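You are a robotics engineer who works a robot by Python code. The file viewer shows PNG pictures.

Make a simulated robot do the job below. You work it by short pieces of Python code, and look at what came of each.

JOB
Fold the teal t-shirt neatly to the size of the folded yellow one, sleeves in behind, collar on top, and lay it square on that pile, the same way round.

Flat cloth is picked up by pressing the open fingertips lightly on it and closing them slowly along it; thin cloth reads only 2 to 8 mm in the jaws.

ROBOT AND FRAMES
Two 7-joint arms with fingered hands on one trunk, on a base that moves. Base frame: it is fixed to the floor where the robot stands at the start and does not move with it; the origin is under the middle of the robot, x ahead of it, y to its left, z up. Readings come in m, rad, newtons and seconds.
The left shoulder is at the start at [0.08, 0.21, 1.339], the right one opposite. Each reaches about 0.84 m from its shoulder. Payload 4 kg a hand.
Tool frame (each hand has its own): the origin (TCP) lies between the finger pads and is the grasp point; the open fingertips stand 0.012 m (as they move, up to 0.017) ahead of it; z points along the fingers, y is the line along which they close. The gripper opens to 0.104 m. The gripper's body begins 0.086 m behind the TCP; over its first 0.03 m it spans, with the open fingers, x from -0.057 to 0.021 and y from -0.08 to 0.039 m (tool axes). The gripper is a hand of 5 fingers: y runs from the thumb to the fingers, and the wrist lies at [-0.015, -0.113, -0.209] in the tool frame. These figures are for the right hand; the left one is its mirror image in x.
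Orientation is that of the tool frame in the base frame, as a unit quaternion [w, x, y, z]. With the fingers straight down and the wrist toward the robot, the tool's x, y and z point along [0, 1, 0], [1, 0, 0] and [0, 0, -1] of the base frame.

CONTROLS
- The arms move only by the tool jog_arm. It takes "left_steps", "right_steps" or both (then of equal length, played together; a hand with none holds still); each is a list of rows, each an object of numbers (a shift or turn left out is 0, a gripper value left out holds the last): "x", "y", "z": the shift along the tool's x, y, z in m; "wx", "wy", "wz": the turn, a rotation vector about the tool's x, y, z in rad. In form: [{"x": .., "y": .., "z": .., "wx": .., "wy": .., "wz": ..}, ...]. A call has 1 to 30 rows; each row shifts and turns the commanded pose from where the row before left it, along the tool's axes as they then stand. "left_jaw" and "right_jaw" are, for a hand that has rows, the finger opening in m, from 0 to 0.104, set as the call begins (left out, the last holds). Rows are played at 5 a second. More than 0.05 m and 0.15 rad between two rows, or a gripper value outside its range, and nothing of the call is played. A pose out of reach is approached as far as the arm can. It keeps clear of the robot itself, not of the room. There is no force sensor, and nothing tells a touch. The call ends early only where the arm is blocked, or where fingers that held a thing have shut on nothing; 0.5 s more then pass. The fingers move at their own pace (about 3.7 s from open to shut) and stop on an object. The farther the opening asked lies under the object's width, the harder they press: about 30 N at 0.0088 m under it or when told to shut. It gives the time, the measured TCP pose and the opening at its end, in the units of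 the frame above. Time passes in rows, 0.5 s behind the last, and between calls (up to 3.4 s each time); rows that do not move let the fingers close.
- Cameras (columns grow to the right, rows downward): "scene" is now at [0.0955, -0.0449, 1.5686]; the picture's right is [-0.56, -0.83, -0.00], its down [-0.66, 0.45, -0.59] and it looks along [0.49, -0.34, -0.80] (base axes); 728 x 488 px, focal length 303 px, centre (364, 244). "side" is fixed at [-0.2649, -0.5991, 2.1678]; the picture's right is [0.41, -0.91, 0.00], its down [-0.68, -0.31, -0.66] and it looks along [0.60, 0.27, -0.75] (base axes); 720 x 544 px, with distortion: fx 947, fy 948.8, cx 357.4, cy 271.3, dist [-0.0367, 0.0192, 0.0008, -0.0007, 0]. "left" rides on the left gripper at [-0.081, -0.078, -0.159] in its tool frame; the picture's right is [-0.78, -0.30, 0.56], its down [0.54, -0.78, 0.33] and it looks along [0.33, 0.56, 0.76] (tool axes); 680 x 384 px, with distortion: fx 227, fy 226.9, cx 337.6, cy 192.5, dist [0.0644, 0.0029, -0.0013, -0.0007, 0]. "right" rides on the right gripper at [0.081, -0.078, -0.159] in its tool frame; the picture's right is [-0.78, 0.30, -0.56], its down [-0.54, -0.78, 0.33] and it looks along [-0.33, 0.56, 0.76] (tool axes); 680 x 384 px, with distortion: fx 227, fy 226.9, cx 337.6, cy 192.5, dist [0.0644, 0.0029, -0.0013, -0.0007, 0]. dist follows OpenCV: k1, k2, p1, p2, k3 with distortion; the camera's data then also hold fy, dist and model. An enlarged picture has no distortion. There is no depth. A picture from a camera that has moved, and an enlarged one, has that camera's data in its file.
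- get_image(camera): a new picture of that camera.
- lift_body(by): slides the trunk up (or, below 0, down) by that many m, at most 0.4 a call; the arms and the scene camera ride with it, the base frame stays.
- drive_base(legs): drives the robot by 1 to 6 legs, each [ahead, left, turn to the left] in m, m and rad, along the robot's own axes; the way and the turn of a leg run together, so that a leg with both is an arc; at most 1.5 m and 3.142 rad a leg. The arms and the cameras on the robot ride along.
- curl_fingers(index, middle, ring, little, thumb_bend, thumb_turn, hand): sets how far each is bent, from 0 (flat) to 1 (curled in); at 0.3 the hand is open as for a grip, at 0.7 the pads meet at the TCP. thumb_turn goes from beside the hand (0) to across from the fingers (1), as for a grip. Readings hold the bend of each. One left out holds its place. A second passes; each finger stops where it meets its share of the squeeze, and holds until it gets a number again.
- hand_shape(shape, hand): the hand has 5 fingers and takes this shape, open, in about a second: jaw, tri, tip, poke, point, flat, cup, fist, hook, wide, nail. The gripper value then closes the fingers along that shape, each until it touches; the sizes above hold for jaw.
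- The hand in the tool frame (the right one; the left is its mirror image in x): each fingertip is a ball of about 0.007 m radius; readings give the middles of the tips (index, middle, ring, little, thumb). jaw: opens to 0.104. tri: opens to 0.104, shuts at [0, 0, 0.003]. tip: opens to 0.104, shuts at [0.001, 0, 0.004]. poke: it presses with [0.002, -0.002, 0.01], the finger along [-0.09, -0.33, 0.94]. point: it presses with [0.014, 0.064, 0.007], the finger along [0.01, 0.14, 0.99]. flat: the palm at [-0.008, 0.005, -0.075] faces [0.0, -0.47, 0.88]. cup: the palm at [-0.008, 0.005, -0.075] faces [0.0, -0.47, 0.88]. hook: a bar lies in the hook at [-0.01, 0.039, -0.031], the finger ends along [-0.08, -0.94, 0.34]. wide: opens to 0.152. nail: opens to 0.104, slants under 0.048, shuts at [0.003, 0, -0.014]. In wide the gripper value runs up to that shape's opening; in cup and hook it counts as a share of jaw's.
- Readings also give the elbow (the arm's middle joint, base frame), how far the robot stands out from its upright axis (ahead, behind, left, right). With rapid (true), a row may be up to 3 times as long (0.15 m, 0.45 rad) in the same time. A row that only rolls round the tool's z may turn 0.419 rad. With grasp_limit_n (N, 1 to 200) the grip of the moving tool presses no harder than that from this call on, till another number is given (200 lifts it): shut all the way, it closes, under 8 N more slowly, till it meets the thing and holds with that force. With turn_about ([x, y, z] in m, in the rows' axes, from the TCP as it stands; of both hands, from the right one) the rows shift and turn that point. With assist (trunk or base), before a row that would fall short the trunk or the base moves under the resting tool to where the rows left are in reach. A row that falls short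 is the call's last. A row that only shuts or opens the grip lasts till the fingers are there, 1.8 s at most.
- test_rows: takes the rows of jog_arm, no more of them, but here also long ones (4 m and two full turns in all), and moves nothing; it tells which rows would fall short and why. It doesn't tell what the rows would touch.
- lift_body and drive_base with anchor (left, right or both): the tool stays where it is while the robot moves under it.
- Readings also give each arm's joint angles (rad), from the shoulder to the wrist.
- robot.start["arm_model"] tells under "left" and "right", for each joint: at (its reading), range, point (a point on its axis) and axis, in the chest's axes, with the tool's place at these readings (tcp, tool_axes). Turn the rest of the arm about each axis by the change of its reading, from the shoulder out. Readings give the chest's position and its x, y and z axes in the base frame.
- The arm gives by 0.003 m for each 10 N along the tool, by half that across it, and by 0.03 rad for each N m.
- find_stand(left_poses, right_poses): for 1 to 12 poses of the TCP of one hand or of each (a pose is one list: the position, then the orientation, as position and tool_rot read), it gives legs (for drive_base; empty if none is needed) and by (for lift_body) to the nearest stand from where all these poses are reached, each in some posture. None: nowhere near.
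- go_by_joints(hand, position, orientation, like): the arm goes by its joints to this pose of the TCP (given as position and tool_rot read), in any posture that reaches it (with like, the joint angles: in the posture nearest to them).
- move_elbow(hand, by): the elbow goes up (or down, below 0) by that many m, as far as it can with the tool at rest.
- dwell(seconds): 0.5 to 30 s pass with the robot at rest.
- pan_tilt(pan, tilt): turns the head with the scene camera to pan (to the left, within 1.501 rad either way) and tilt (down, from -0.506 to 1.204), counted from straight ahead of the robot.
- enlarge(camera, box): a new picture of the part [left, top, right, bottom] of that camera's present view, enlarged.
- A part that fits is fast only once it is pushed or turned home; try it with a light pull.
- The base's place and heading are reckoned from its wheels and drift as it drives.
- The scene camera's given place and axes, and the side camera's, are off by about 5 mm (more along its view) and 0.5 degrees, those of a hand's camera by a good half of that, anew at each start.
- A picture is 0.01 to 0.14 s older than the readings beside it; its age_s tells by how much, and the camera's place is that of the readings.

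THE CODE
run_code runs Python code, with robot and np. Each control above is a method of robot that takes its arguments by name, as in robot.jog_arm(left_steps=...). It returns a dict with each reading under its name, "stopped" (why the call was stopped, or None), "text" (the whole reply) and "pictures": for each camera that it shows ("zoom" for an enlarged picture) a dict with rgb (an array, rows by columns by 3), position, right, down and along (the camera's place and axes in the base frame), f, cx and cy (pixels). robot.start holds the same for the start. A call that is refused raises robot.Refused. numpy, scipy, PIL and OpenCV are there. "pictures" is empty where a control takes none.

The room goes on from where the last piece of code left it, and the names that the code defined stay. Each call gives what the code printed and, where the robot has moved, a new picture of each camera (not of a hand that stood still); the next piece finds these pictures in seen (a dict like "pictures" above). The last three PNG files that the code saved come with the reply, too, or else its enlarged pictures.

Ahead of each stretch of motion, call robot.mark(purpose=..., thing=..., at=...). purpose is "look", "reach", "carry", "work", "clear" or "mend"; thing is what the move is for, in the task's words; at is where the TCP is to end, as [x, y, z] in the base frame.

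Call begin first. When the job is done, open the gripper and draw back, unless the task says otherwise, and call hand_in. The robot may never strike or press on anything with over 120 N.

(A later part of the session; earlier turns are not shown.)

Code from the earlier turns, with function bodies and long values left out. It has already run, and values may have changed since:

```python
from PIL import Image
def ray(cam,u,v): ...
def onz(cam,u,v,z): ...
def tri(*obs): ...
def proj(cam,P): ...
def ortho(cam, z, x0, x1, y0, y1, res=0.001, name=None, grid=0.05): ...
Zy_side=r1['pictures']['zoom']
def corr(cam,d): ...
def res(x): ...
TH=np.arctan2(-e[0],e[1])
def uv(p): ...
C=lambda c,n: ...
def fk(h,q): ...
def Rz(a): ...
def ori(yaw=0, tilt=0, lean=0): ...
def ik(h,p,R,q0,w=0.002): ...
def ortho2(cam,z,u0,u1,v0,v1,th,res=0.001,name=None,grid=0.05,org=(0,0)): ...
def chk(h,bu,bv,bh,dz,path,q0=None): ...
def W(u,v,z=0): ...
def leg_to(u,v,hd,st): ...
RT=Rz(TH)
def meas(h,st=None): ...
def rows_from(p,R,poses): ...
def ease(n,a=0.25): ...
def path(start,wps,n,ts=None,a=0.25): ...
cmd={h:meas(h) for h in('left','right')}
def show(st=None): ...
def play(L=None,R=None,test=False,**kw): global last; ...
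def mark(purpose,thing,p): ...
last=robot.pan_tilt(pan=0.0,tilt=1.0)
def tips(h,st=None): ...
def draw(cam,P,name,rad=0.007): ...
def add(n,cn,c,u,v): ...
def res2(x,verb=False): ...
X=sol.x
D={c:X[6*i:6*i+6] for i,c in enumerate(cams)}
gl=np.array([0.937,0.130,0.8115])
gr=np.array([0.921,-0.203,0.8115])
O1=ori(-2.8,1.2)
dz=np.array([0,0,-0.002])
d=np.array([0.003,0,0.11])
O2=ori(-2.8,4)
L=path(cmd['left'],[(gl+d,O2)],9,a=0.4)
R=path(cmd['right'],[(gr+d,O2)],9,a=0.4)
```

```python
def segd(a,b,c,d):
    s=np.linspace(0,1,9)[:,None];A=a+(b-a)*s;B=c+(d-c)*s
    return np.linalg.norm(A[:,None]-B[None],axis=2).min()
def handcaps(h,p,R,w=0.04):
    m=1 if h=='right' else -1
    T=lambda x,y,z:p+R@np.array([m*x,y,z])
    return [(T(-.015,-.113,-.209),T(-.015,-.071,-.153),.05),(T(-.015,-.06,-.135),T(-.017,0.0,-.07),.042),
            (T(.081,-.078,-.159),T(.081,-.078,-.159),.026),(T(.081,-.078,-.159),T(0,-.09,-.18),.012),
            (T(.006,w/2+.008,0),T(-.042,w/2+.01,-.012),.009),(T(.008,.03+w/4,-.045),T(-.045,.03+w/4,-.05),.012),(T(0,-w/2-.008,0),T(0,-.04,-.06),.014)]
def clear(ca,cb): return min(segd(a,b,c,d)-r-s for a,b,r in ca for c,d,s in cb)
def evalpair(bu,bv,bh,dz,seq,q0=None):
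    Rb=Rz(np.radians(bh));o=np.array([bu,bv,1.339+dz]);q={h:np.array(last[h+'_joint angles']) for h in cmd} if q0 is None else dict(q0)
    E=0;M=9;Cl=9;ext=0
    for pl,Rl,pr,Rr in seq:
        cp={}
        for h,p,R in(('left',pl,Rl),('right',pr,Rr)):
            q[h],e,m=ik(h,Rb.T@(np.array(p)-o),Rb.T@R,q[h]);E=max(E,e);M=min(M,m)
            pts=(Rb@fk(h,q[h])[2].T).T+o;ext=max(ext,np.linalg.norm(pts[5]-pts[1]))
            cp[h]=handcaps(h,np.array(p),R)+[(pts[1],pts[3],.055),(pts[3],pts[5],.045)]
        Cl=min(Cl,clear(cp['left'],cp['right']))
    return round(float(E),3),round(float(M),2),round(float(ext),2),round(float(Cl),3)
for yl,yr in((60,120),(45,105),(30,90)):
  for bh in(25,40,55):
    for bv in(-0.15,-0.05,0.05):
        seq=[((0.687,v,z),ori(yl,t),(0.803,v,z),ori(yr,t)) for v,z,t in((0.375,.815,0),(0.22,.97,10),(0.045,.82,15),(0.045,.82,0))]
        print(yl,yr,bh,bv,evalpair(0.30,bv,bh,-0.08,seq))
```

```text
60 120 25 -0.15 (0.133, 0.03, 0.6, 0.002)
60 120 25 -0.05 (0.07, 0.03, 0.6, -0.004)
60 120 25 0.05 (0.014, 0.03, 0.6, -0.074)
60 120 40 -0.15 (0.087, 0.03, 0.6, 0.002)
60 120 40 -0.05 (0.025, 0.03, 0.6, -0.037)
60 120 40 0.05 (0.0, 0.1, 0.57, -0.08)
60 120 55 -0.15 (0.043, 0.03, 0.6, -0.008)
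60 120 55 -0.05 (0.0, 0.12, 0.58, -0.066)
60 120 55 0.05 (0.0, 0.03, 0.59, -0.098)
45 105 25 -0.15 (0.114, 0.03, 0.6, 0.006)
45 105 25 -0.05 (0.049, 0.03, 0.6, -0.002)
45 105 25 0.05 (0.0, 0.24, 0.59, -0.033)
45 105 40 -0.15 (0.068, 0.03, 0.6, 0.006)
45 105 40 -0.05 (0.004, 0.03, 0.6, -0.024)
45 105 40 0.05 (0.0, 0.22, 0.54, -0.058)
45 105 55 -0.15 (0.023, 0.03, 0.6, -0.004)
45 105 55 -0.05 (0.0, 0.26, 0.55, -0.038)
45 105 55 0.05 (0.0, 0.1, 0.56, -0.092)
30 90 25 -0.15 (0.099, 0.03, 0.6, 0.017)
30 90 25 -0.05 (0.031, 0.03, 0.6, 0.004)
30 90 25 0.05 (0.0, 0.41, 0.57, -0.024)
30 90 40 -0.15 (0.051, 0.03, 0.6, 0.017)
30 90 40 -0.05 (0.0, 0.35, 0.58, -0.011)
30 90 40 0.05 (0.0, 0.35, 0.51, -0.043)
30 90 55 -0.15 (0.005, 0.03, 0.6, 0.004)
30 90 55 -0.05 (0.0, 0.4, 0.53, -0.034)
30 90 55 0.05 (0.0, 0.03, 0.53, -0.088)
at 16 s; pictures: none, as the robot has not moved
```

```python
def seqY(phi,ur):
    f=np.radians(phi);d=np.array([-np.cos(f),np.sin(f),0]);a=np.array([-np.sin(f),-np.cos(f),0]);Z=np.array([0,0,1.])
    pr=np.array([ur,0,0]);pl=pr-0.333*a
    s1=[(pl-d*k+Z*z,ori(-phi,t),pr-d*k+Z*z,ori(-phi,t)) for k,z,t in((0.36,1.15,15),(0.17,0.97,20),(0,0.82,25))]
    s2=[(pl-d*k1+Z*z1,ori(-phi+20,t),pl+0.24*a-d*k2+Z*z2,ori(-phi+20,t)) for k1,k2,z1,z2,t in((0.215,0.28,.81,.81,0),(0.17,.17,.86,.92,10),(0.12,0.06,.82,.82,25))]
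    return s1,s2
for phi,ur in((90,0.62),(75,0.62)):
  s1,s2=seqY(phi,ur)
  for bh in(-40,-55,-70):
    for bv in(0.0,0.1,0.2,0.3):
        print(phi,bh,bv,evalpair(0.31,bv,bh,-0.06,s1),evalpair(0.31,bv,bh,-0.06,s2))
```

```text
90 -40 0.0 (0.026, 0.03, 0.6, -0.073) (0.004, 0.03, 0.6, -0.064)
90 -40 0.1 (0.016, 0.03, 0.6, -0.034) (0.0, 0.19, 0.59, -0.053)
90 -40 0.2 (0.074, 0.03, 0.6, 0.028) (0.043, 0.03, 0.6, -0.003)
90 -40 0.3 (0.141, 0.03, 0.6, 0.1) (0.105, 0.03, 0.6, 0.036)
90 -55 0.0 (0.038, 0.03, 0.6, -0.08) (0.022, 0.03, 0.6, -0.037)
90 -55 0.1 (0.0, 0.03, 0.59, -0.05) (0.0, 0.3, 0.58, -0.073)
90 -55 0.2 (0.029, 0.03, 0.6, -0.004) (0.0, 0.04, 0.6, -0.042)
90 -55 0.3 (0.092, 0.03, 0.6, 0.027) (0.058, 0.03, 0.6, 0.019)
90 -70 0.0 (0.044, 0.03, 0.6, -0.055) (0.034, 0.03, 0.6, -0.075)
90 -70 0.1 (0.009, 0.03, 0.6, -0.08) (0.007, 0.03, 0.6, -0.034)
90 -70 0.2 (0.0, 0.15, 0.59, -0.029) (0.025, 0.03, 0.6, -0.075)
90 -70 0.3 (0.05, 0.03, 0.6, 0.004) (0.064, 0.03, 0.6, -0.024)
75 -40 0.0 (0.0, 0.03, 0.6, -0.054) (0.0, 0.28, 0.58, -0.076)
75 -40 0.1 (0.0, 0.03, 0.59, -0.002) (0.0, 0.38, 0.56, -0.053)
75 -40 0.2 (0.043, 0.03, 0.6, -0.016) (0.009, 0.03, 0.6, 0.004)
75 -40 0.3 (0.101, 0.03, 0.6, 0.035) (0.063, 0.03, 0.6, 0.036)
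75 -55 0.0 (0.009, 0.03, 0.6, -0.077) (0.005, 0.03, 0.6, -0.03)
75 -55 0.1 (0.0, 0.04, 0.56, -0.024) (0.0, 0.26, 0.59, -0.082)
75 -55 0.2 (0.001, 0.03, 0.6, -0.022) (0.01, 0.03, 0.6, -0.022)
75 -55 0.3 (0.054, 0.03, 0.6, -0.0) (0.043, 0.03, 0.6, 0.022)
75 -70 0.0 (0.014, 0.03, 0.6, -0.06) (0.02, 0.03, 0.6, -0.076)
75 -70 0.1 (0.0, 0.19, 0.57, -0.063) (0.03, 0.03, 0.6, -0.045)
75 -70 0.2 (0.0, 0.31, 0.57, -0.007) (0.054, 0.03, 0.6, -0.06)
75 -70 0.3 (0.021, 0.03, 0.6, -0.026) (0.09, 0.03, 0.6, 0.002)
at 16 s; pictures: none, as the robot has not moved
```

```python
sep=np.linalg.norm((gl-gr)[:2]);print(sep)
vl=0.168;vr=vl-sep
L=path(cmd['left'],[((0.975,0.15,1.03),ori(-1.4,12)),((1.025,vl,1.14),ori(0,18))],16,a=0.35)
R=path(cmd['right'],[((0.967,0.15-sep,1.03),ori(-1.4,12)),((1.025,vr,1.14),ori(0,18))],16,a=0.35)
play(L,R,test=True)
mark('work','teal t-shirt',L[-1][0])
play(L,R)
robot.enlarge(camera='scene',box=[260,110,480,290]);robot.enlarge(camera='side',box=[380,60,680,400])
```

```text
0.333384162791216
every row is in reach
left fingertips at the last pose, as now bent (base frame): [[1.016, -0.227, 1.137], [1.02, -0.211, 1.137], [1.023, -0.195, 1.139], [1.028, -0.18, 1.152], [1.005, -0.217, 1.134]]
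right fingertips at the last pose, as now bent (base frame): [[0.896, -0.526, 1.139], [0.89, -0.545, 1.139], [0.881, -0.556, 1.141], [0.873, -0.569, 1.154], [0.881, -0.528, 1.135]]
t 19.5 stopped None
left [1.0245 0.1685 1.1398] err mm [-0.5  0.5 -0.2] rot [-0.    -0.001 -0.002] w 0.0 elb [0.61 0.12 1.14] q [-0.269, 0.885, 0.438, 1.311, -0.178, -1.168, -0.225]
right [ 1.0228 -0.1654  1.1416] err mm [-2.2 -0.   1.6] rot [0.003 0.001 0.003] w 0.0 elb [ 0.63 -0.34  1.17] q [0.37, 1.021, -0.859, 1.323, 0.281, -1.164, 0.572]
at 20 s; pictures: scene, right, left, side, 041_zoom.png, 042_zoom.png
```

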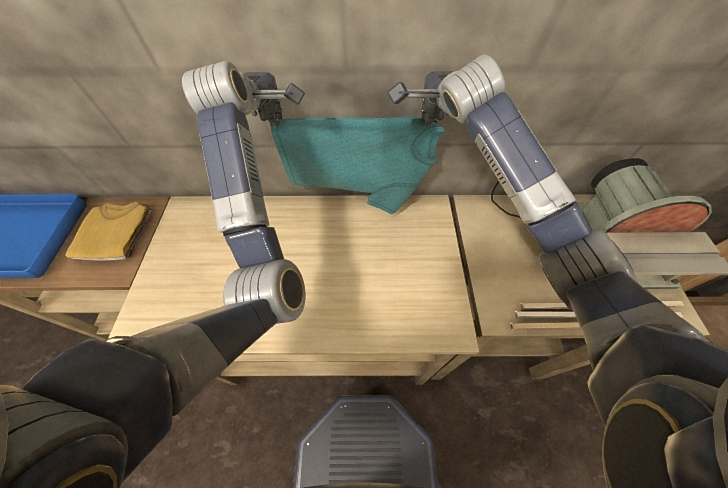

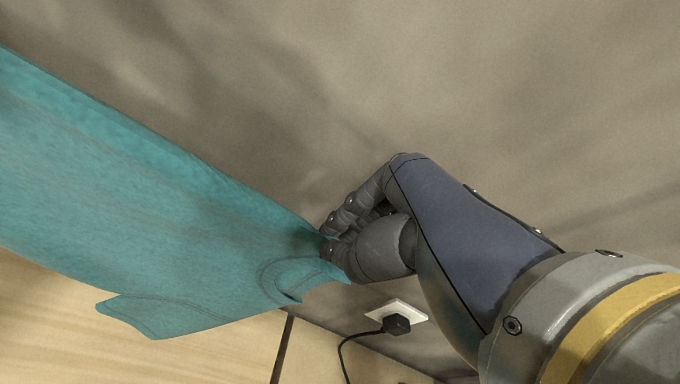

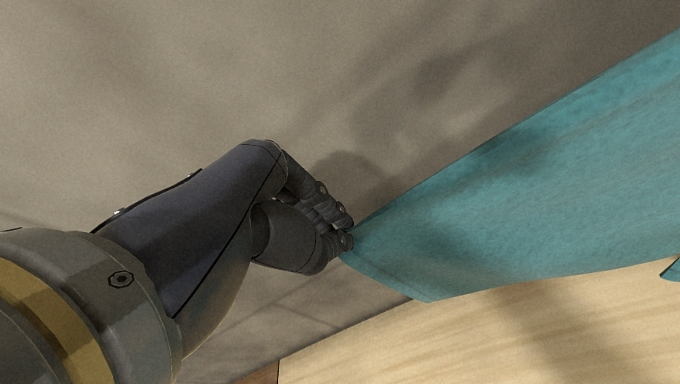

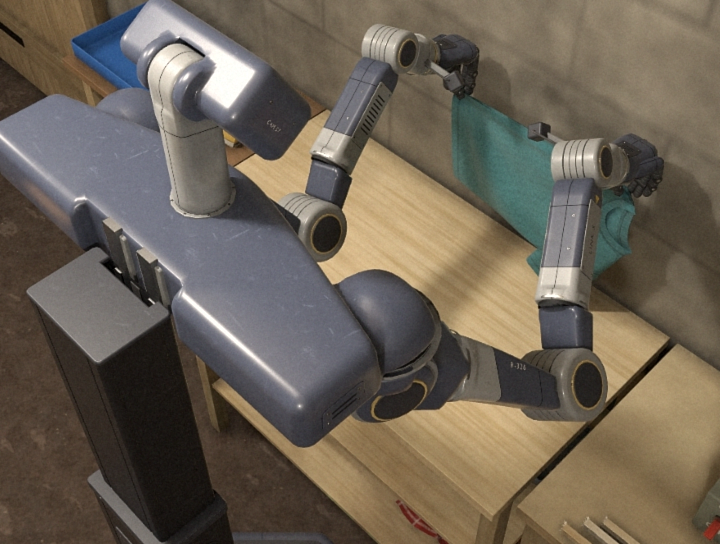

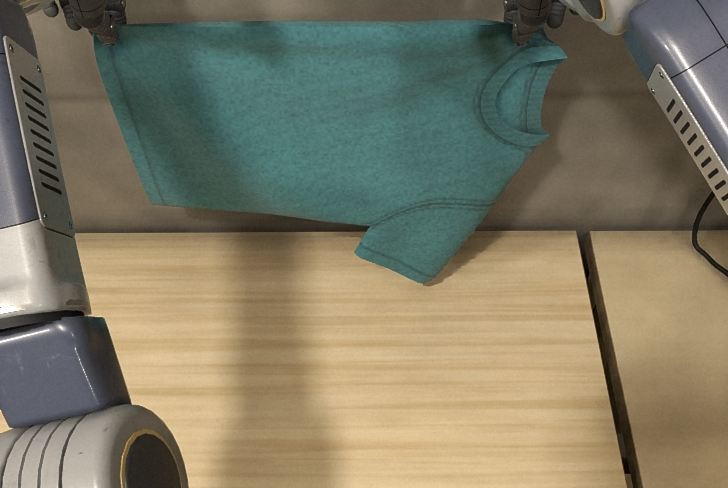

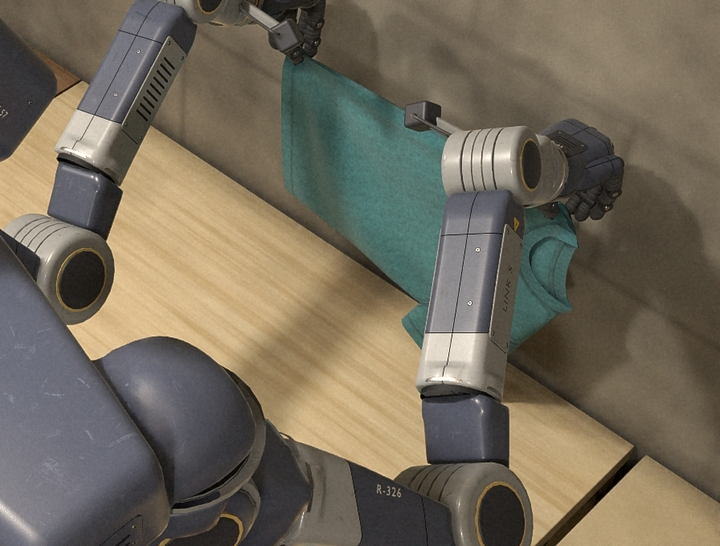

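```python
def CC(cam,n):
    return corr(cam,D[n])
def zoom(n,box):
    return CC(robot.enlarge(camera=n,box=box)['pictures']['zoom'],n)
def T3(*o):
    p,e=tri(*o);return RT.T@p,e
sc,le,ri=[CC(seen[n],n) for n in('scene','left','right')]
print('tip',T3((sc,260+428*0.369+(220-728*0.369)/2,110+284*0.369),(ri,155,339)))
zs=zoom('scene',[340,165,440,232]);zr=zoom('right',[60,250,300,370]);zl=zoom('left',[560,220,680,300])
```

```text
tip (array([ 0.9951, -0.1092,  0.832 ]), [0.0027, 0.0027])
at 20 s; pictures: 044_zoom.png, 045_zoom.png, 046_zoom.png
```

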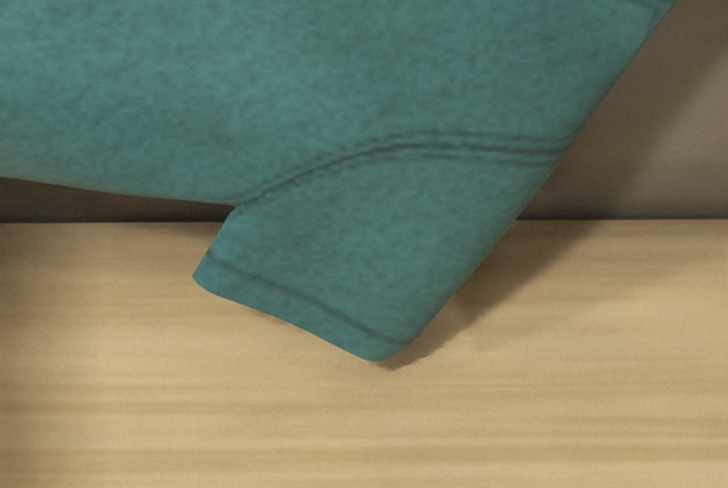

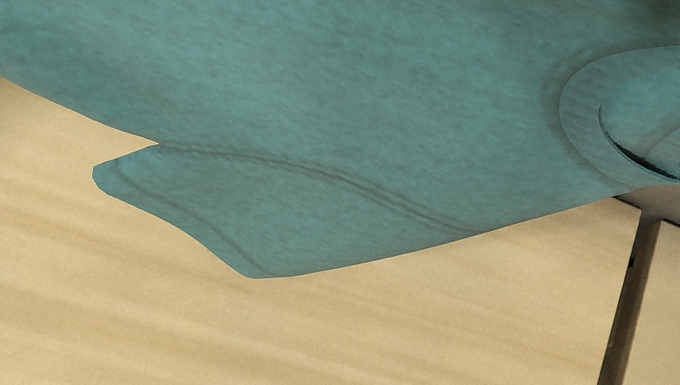

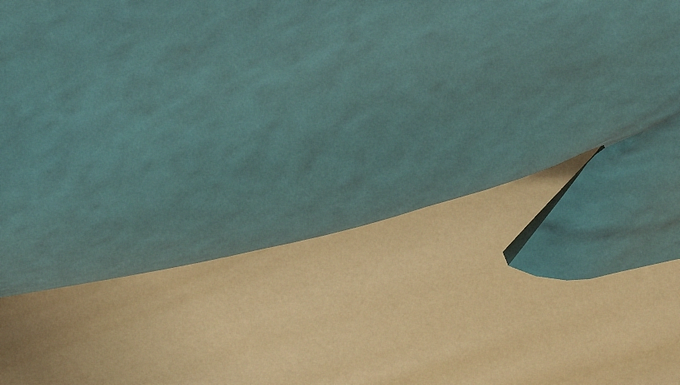

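```python
print('tip',T3((zs,374,361),(zr,250,278)))
print('inner',T3((zs,192,277),(zr,93,174),(zl,507,262)))
print('pit',T3((zs,235,206),(zr,159,144),(zl,604,146)))
print('hem',T3((sc,295,186),(le,428,303)))
print('seam end',T3((zs,565,150),(zr,490,231)))
```

```text
tip (array([ 0.9918, -0.1047,  0.8371]), [0.0, 0.0])
inner (array([ 1.0008, -0.0314,  0.8786]), [0.0013, 0.0026, 0.0018])
pit (array([ 1.005 , -0.0472,  0.9158]), [0.0007, 0.0011, 0.0004])
hem (array([1.0395, 0.179 , 0.909 ]), [0.0044, 0.0044])
seam end (array([ 1.0068, -0.1687,  0.9452]), [0.0003, 0.0003])
at 20 s; pictures: none, as the robot has not moved
```

```python
def both(wps,n,ts=None,a=0.3,vl_=None):
    L=path(cmd['left'],[((u,vl,z),ori(0,t)) for u,z,t in wps],n,ts,a)
    R=path(cmd['right'],[((u,vr,z),ori(0,t)) for u,z,t in wps],n,ts,a)
    return L,R
L,R=both([(1.022,1.11,18),(0.97,1.095,19),(0.90,1.06,21),(0.85,1.018,22)],14)
mark('work','teal t-shirt',L[-1][0])
play(L,R)
zs=zoom('scene',[260,130,480,290]);zoom('side',[380,120,680,420]);
```

```text
t 24.0 stopped None
left [0.8488 0.1682 1.0172] err mm [-1.2  0.2 -0.8] rot [-0.002 -0.002 -0.   ] w 0.0 elb [0.39 0.17 1.04] q [-0.468, 0.056, 0.478, 1.904, 0.007, -0.92, -0.035]
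right [ 0.848  -0.1661  1.0192] err mm [-2.  -0.7  1.2] rot [ 0.005 -0.002  0.002] w 0.0 elb [ 0.41 -0.28  1.04] q [0.922, 0.138, -1.206, 1.906, -0.213, -0.974, 0.387]
at 25 s; pictures: scene, right, left, side, 048_zoom.png, 049_zoom.png
```

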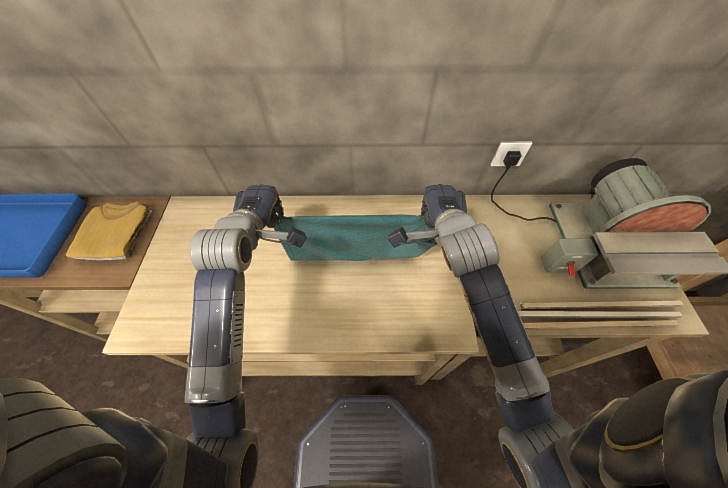

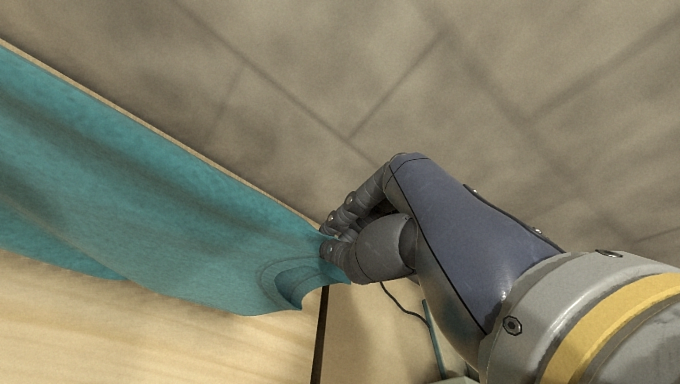

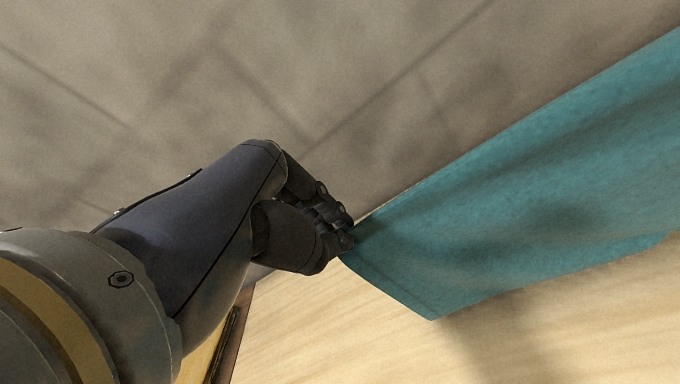

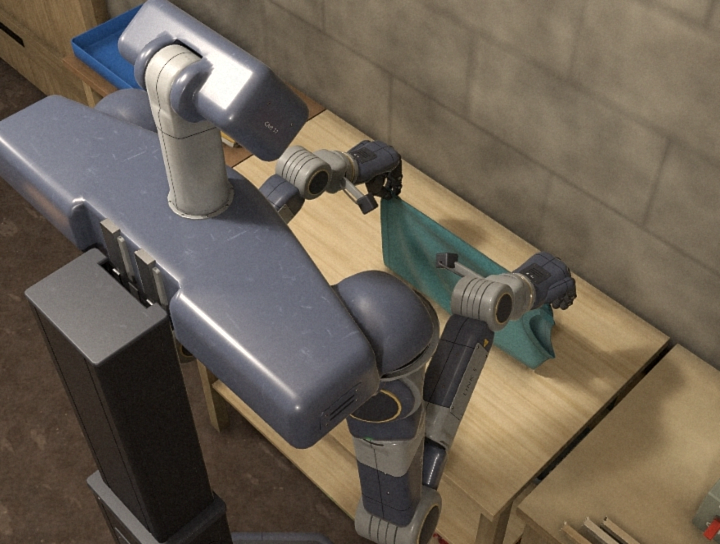

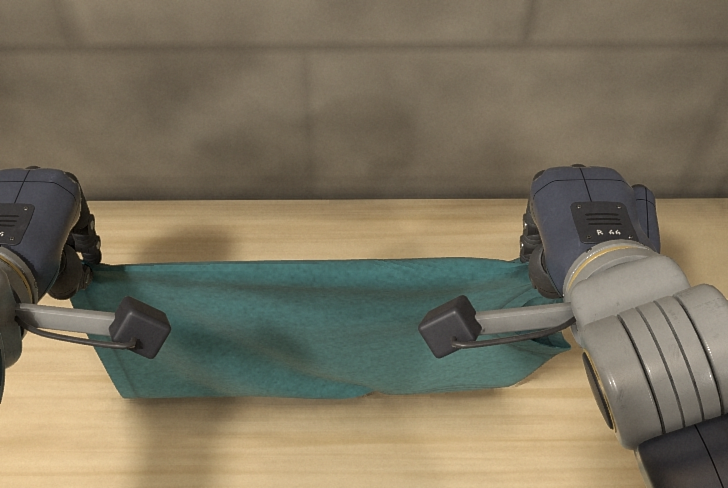

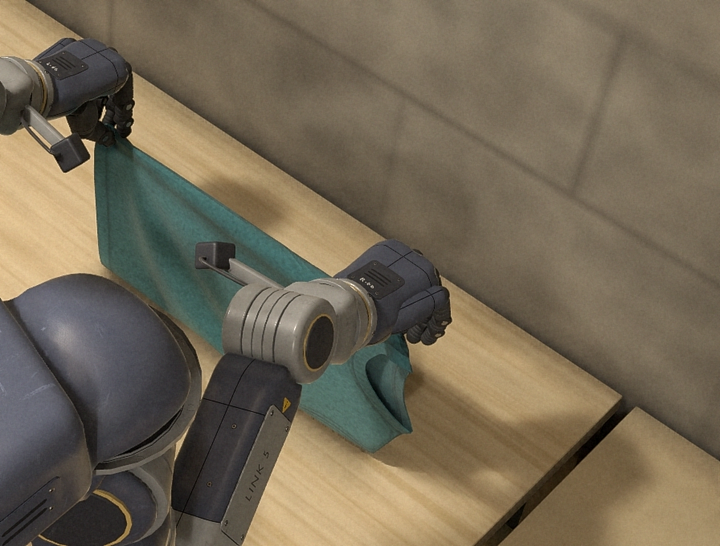

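```python
L,R=both([(0.795,0.985,24),(0.715,0.905,28),(0.648,0.828,30)],16)
play(L,R,test=True)
mark('work','teal t-shirt',L[-1][0])
play(L,R)
zs=zoom('scene',[250,190,490,360]);zoom('left',[250,60,680,330]);zoom('right',[0,40,430,330]);
```

```text
every row is in reach
left fingertips at the last pose, as now bent (base frame): [[0.666, -0.089, 0.825], [0.67, -0.073, 0.825], [0.673, -0.057, 0.826], [0.676, -0.041, 0.839], [0.657, -0.08, 0.82]]
right fingertips at the last pose, as now bent (base frame): [[0.547, -0.388, 0.827], [0.54, -0.407, 0.827], [0.531, -0.418, 0.828], [0.521, -0.43, 0.84], [0.532, -0.39, 0.82]]
t 29.7 stopped None
left [0.6476 0.1677 0.8273] err mm [-0.4 -0.3 -0.7] rot [ 0.001 -0.004  0.001] w 0.0 elb [0.2  0.14 1.12] q [0.187, -0.679, -0.035, 1.593, -0.538, 0.288, 0.435]
right [ 0.6472 -0.1662  0.8284] err mm [-0.8 -0.8  0.4] rot [ 0.004 -0.001  0.006] w 0.0 elb [ 0.2  -0.2   1.12] q [0.225, -0.702, -0.223, 1.585, 0.037, 0.272, -0.183]
at 30 s; pictures: scene, right, left, side, 053_zoom.png, 054_zoom.png, 055_zoom.png
```

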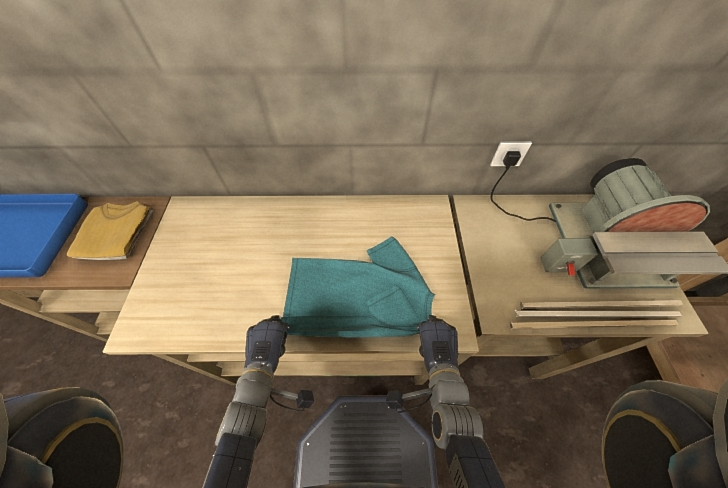

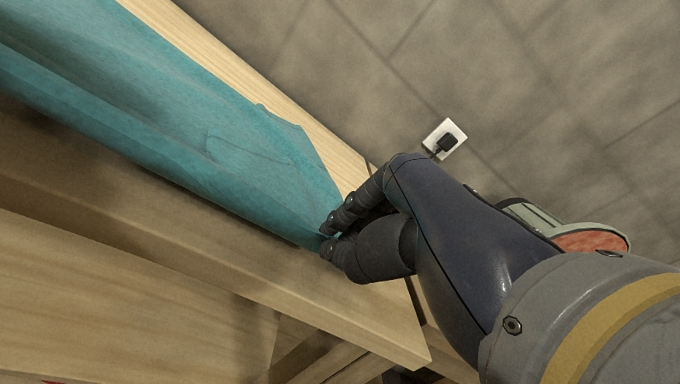

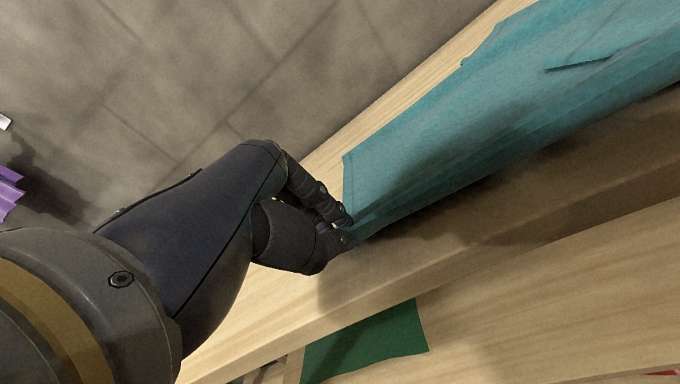

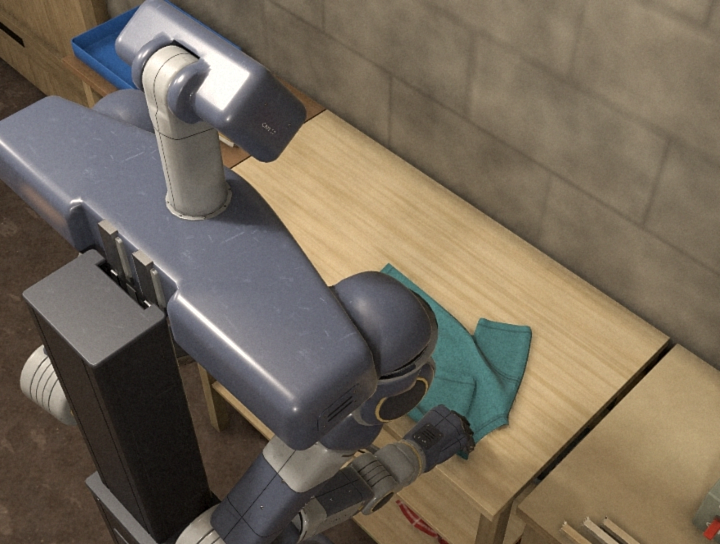

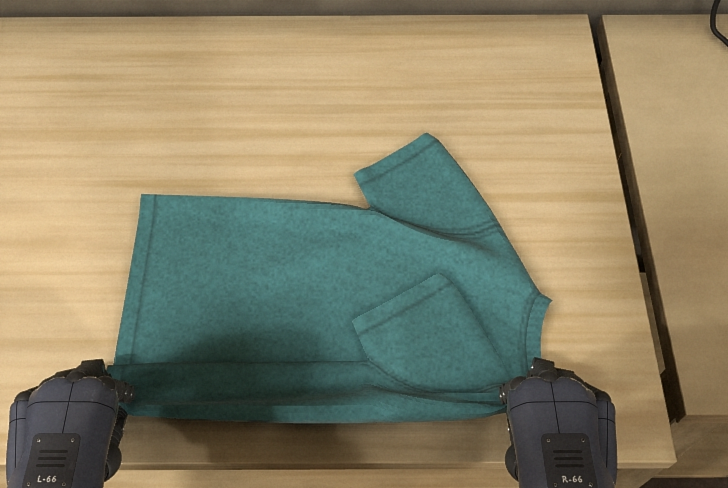

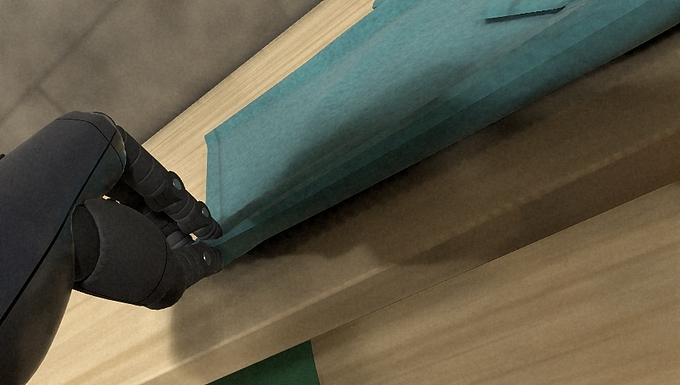

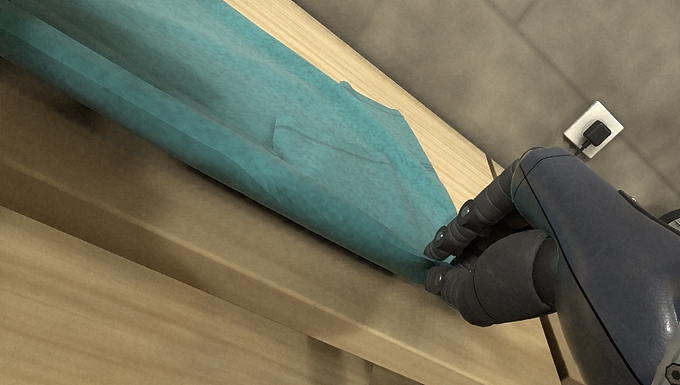

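```python
ortho2(zs,0.804,0.58,1.02,-0.27,0.25,TH,0.0006,'a.png',0.02)
mark('clear','teal t-shirt',(0.648,vl,0.825))
L,R=both([(0.648,0.825,30)],2,a=0)
play(L+[L[-1]]*3,R+[R[-1]]*3,left_jaw=0.034,right_jaw=0.034)
mark('reach','teal t-shirt',(0.84,0.19,0.92))
L=path(cmd['left'],[((0.636,vl+0.002,0.86),ori(0,28)),((0.68,vl+0.01,0.915),ori(0,20)),((0.84,0.19,0.92),ori(0,5))],16,ts=[0.2,0.48,1])
R=path(cmd['right'],[((0.636,vr-0.002,0.86),ori(0,28)),((0.69,vr,0.915),ori(0,20)),((0.90,-0.10,0.93),ori(10,5))],16,ts=[0.2,0.48,1])
play(L,R)
zs=zoom('scene',[250,190,490,360])
ortho2(zs,0.804,0.58,1.02,-0.27,0.25,TH,0.0006,'b.png',0.02);
```

```text
t 32.0 stopped None
left [0.6476 0.1678 0.8248] err mm [-0.4 -0.2 -0.2] rot [ 0.001 -0.004  0.001] w 0.0335 elb [0.2  0.14 1.12] q [0.192, -0.674, -0.035, 1.581, -0.538, 0.295, 0.431]
right [ 0.6472 -0.1661  0.8264] err mm [-0.8 -0.7  1.4] rot [ 0.004 -0.001  0.006] w 0.0365 elb [ 0.2  -0.2   1.12] q [0.225, -0.698, -0.223, 1.576, 0.037, 0.278, -0.183]
t 36.3 stopped None
left [0.8393 0.1893 0.9194] err mm [-0.7 -0.7 -0.6] rot [ 0.003 -0.002 -0.002] w 0.0316 elb [0.42 0.14 1.04] q [-0.689, 0.185, 0.859, 1.644, 0.012, -1.042, -0.229]
right [ 0.8983 -0.0998  0.9311] err mm [-1.7  0.2  1.1] rot [ 0.002 -0.002  0.004] w 0.0365 elb [ 0.52 -0.3   1.07] q [0.386, 0.518, -0.949, 1.396, 0.117, -1.026, 0.454]
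at 36 s; pictures: scene, right, left, side, a.png, b.png
```

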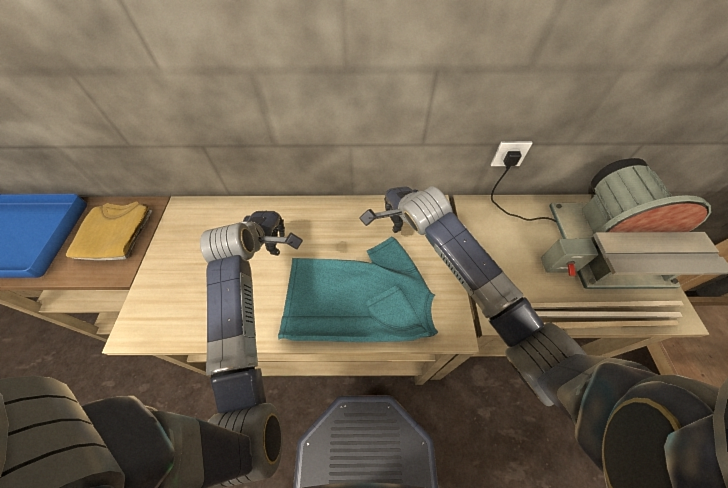

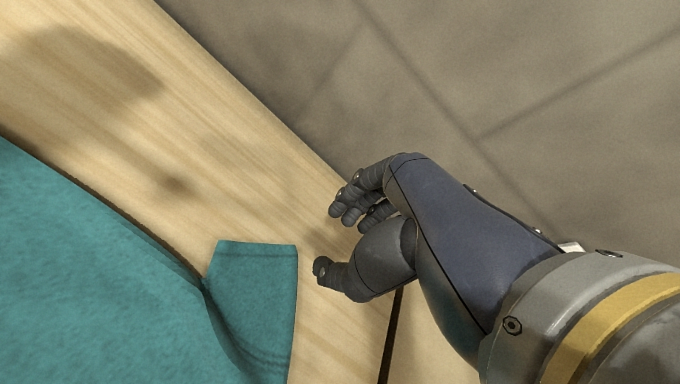

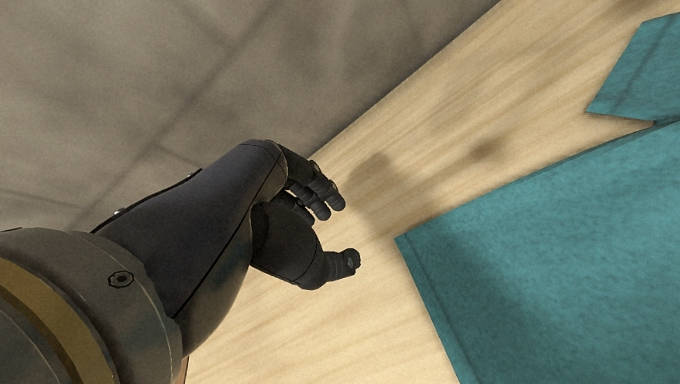

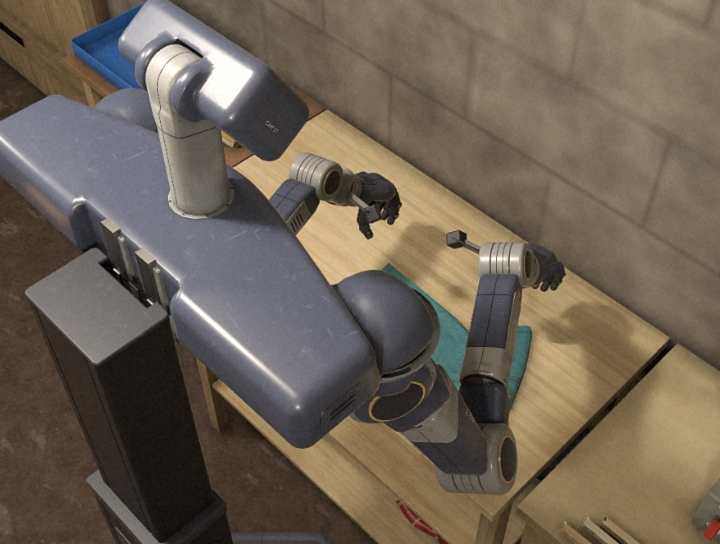

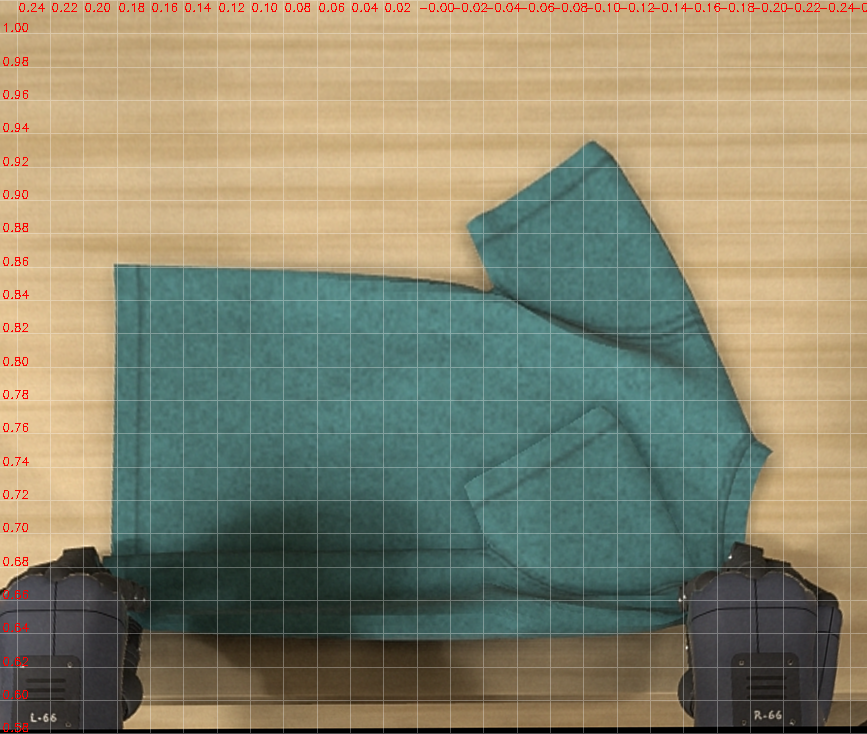

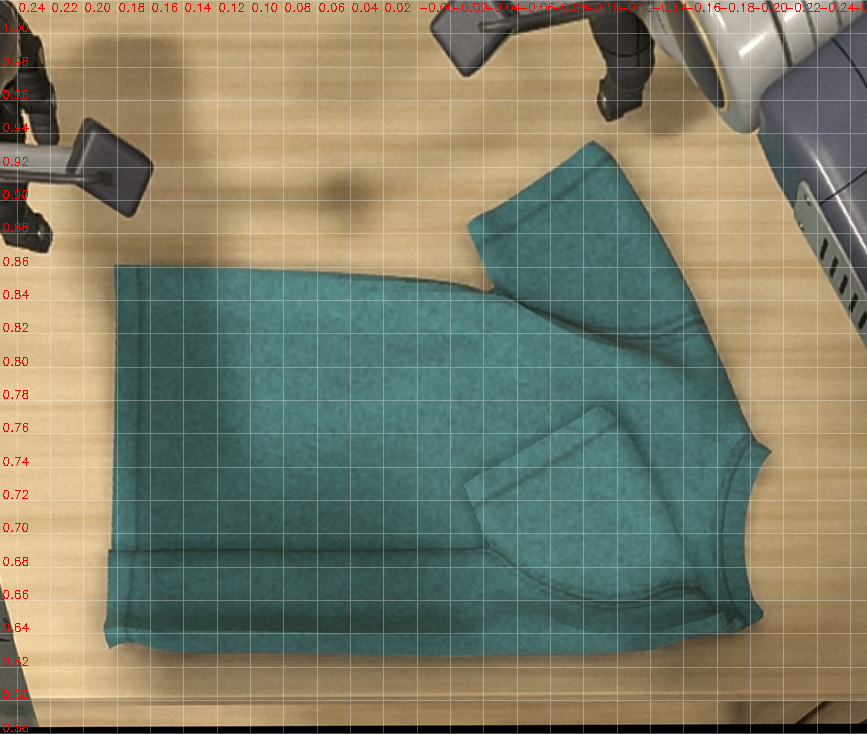

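```python
z1=zoom('scene',[360,230,450,350]);z2=zoom('scene',[265,290,355,350])
Yz=zoom('scene',[55,190,165,270])
ya=ortho2(Yz,0.829,0.80,1.10,0.59,0.87,TH,0.0006,None,0.02)
od=X[25:28]
def side_now(cam):
    c=corr(cam,D['side']);Rr=Rz(-od[2])
    c['position']=Rr@(c['position']-[od[0],od[1],0])
    for k in('right','down','along'):c[k]=Rr@c[k]
    return c
yb=ortho2(side_now(Zy_side),0.829,0.80,1.10,0.59,0.87,TH,0.0006,None,0.02)
Image.fromarray(np.hstack([ya,yb])).save('y.png')
Image.fromarray(z1['rgb']).save('z1.png');Image.fromarray(z2['rgb']).save('z2.png')
```

```text
at 36 s; pictures: y.png, z1.png, z2.png
```

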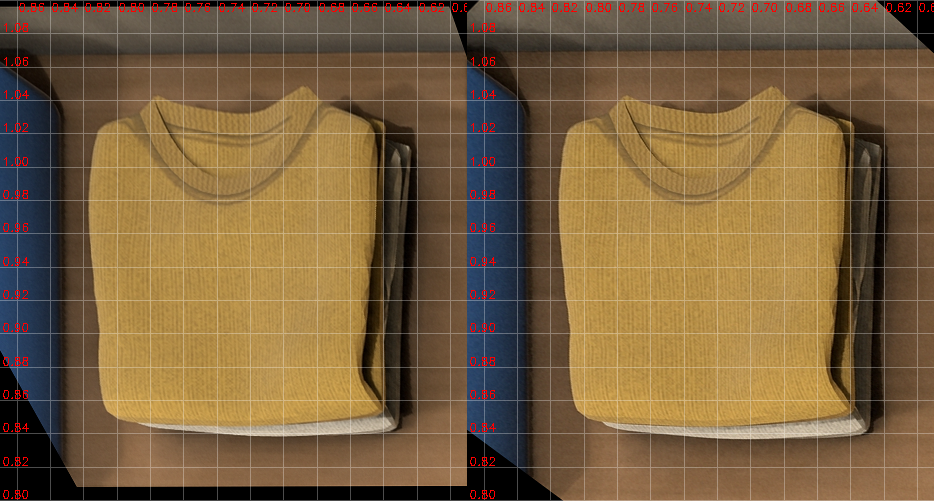

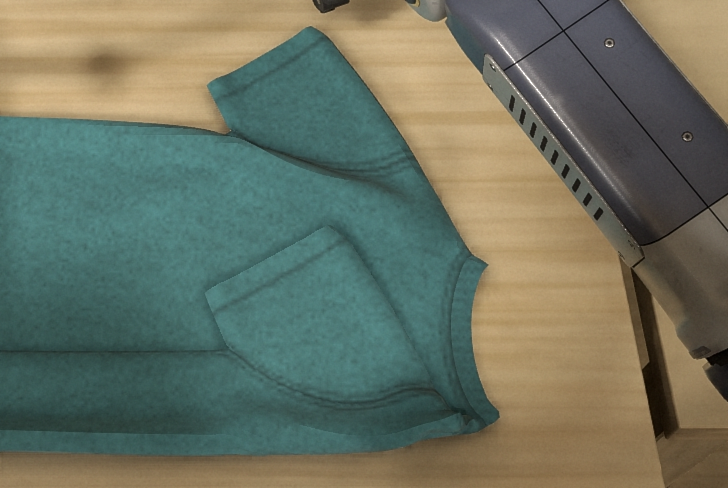

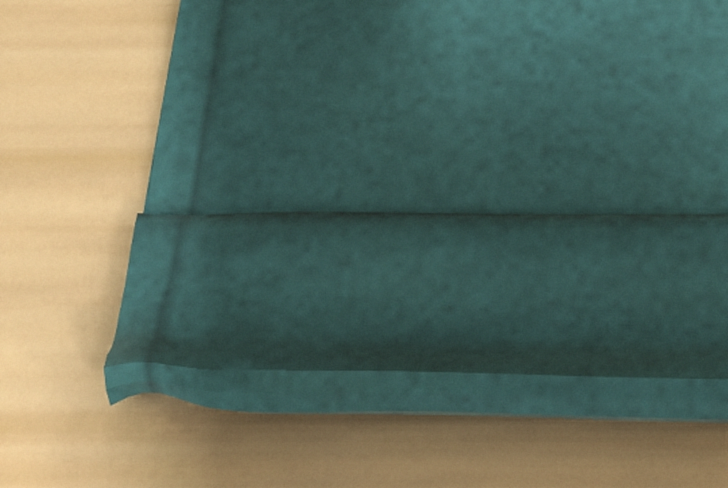

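```python
def oz(cam,u,v,z=0.8035): return RT.T@onz(cam,u,v,z)
zl=zoom('left',[340,170,680,384]);zr=zoom('right',[150,200,380,384])
a=ortho2(zl,0.8035,0.76,0.96,-0.14,0.22,TH,0.0005,None,0.02)
b=ortho2(zr,0.8035,0.76,0.96,-0.2,0.16,TH,0.0005,None,0.02)
Image.fromarray(np.vstack([a,b])).save('a.png')
le,ri=CC(seen['left'],'left'),CC(seen['right'],'right')
print(oz(le,395,238),oz(le,585,111),oz(ri,218,240),oz(ri,297,246))
```

```text
[0.8599 0.179  0.8035] [ 0.8846 -0.0326  0.8035] [ 0.8824 -0.0301  0.8035] [ 0.9348 -0.1108  0.8035]
at 36 s; pictures: a.png
```

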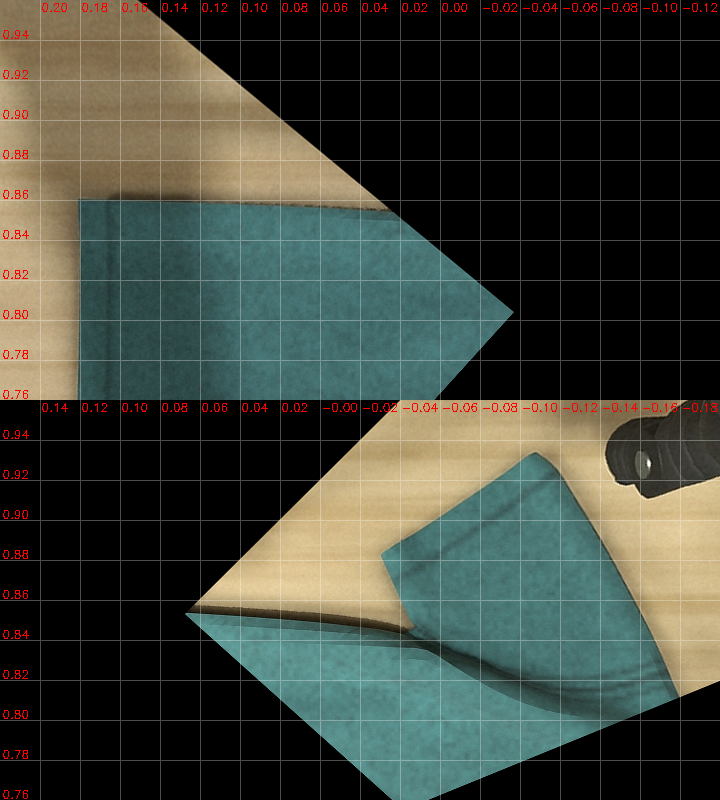

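```python
gl=np.array([0.833,0.160,0.8105]);gr=np.array([0.889,-0.087,0.8095])
Ol=ori(0,1.5);Or=ori(20,1.5)
L=path(cmd['left'],[(gl+[0,0,0.025],Ol),(gl,Ol)],10,ts=[0.75,1],a=0.4)
R=path(cmd['right'],[(gr+[0,0,0.025],Or),(gr,Or)],10,ts=[0.75,1],a=0.4)
mark('reach','teal t-shirt',gl)
play(L,R,right_jaw=0.032)
for h in cmd: print((RT.T@tips(h).T).T)
zoom('left',[250,140,450,320]);zoom('right',[250,150,450,330])
mark('work','teal t-shirt',gl)
play([L[-1]]*7,[R[-1]]*7,left_jaw=0.0,right_jaw=0.0)
for h in cmd: print((RT.T@tips(h).T).T)
zl=zoom('left',[250,140,450,320]);zr=zoom('right',[220,150,450,350]);zs=zoom('scene',[250,190,490,360])
Image.fromarray(zl['rgb']).save('l.png');Image.fromarray(zr['rgb']).save('r.png')
ortho2(zs,0.804,0.58,1.02,-0.27,0.25,TH,0.0006,'b.png',0.02);
```

```text
t 38.7 stopped None
left [0.8322 0.1586 0.8135] err mm [-0.8 -1.4  3. ] rot [-0.001 -0.004 -0.   ] w 0.0345 elb [0.41 0.15 1.04] q [-0.773, 0.166, 0.873, 1.323, -0.049, -0.757, -0.122]
right [ 0.8874 -0.0867  0.8139] err mm [-1.6  0.3  4.4] rot [ 0.008 -0.007  0.002] w 0.0317 elb [ 0.52 -0.29  1.07] q [0.321, 0.501, -0.984, 1.021, 0.271, -0.667, 0.244]
[[0.8564 0.152  0.8108]
 [0.8565 0.1702 0.8105]
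 [0.8563 0.1867 0.8142]
 [0.8575 0.2013 0.8259]
 [0.8065 0.1591 0.8096]]
[[ 0.9073 -0.0726  0.8113]
 [ 0.9122 -0.089   0.8106]
 [ 0.9194 -0.1032  0.8144]
 [ 0.9262 -0.1182  0.8275]
 [ 0.8642 -0.095   0.8106]]
t 42.2 stopped None
left [0.8325 0.1586 0.8132] err mm [-0.5 -1.4  2.7] rot [-0.001 -0.004  0.002] w 0.0 elb [0.41 0.15 1.04] q [-0.773, 0.166, 0.873, 1.321, -0.049, -0.756, -0.122]
right [ 0.8878 -0.0873  0.8138] err mm [-1.2 -0.3  4.3] rot [ 0.007 -0.009  0.002] w 0.0 elb [ 0.52 -0.29  1.07] q [0.323, 0.499, -0.984, 1.023, 0.267, -0.665, 0.244]
[[0.8358 0.1524 0.8098]
 [0.8326 0.1718 0.8103]
 [0.8321 0.1877 0.8125]
 [0.8326 0.2019 0.8255]
 [0.8226 0.1585 0.8088]]
[[ 0.891  -0.0798  0.8089]
 [ 0.8918 -0.0974  0.81  ]
 [ 0.8966 -0.1121  0.8136]
 [ 0.9045 -0.127   0.8265]
 [ 0.8804 -0.0901  0.8106]]
at 42 s; pictures: scene, right, left, side, l.png, r.png, b.png
```

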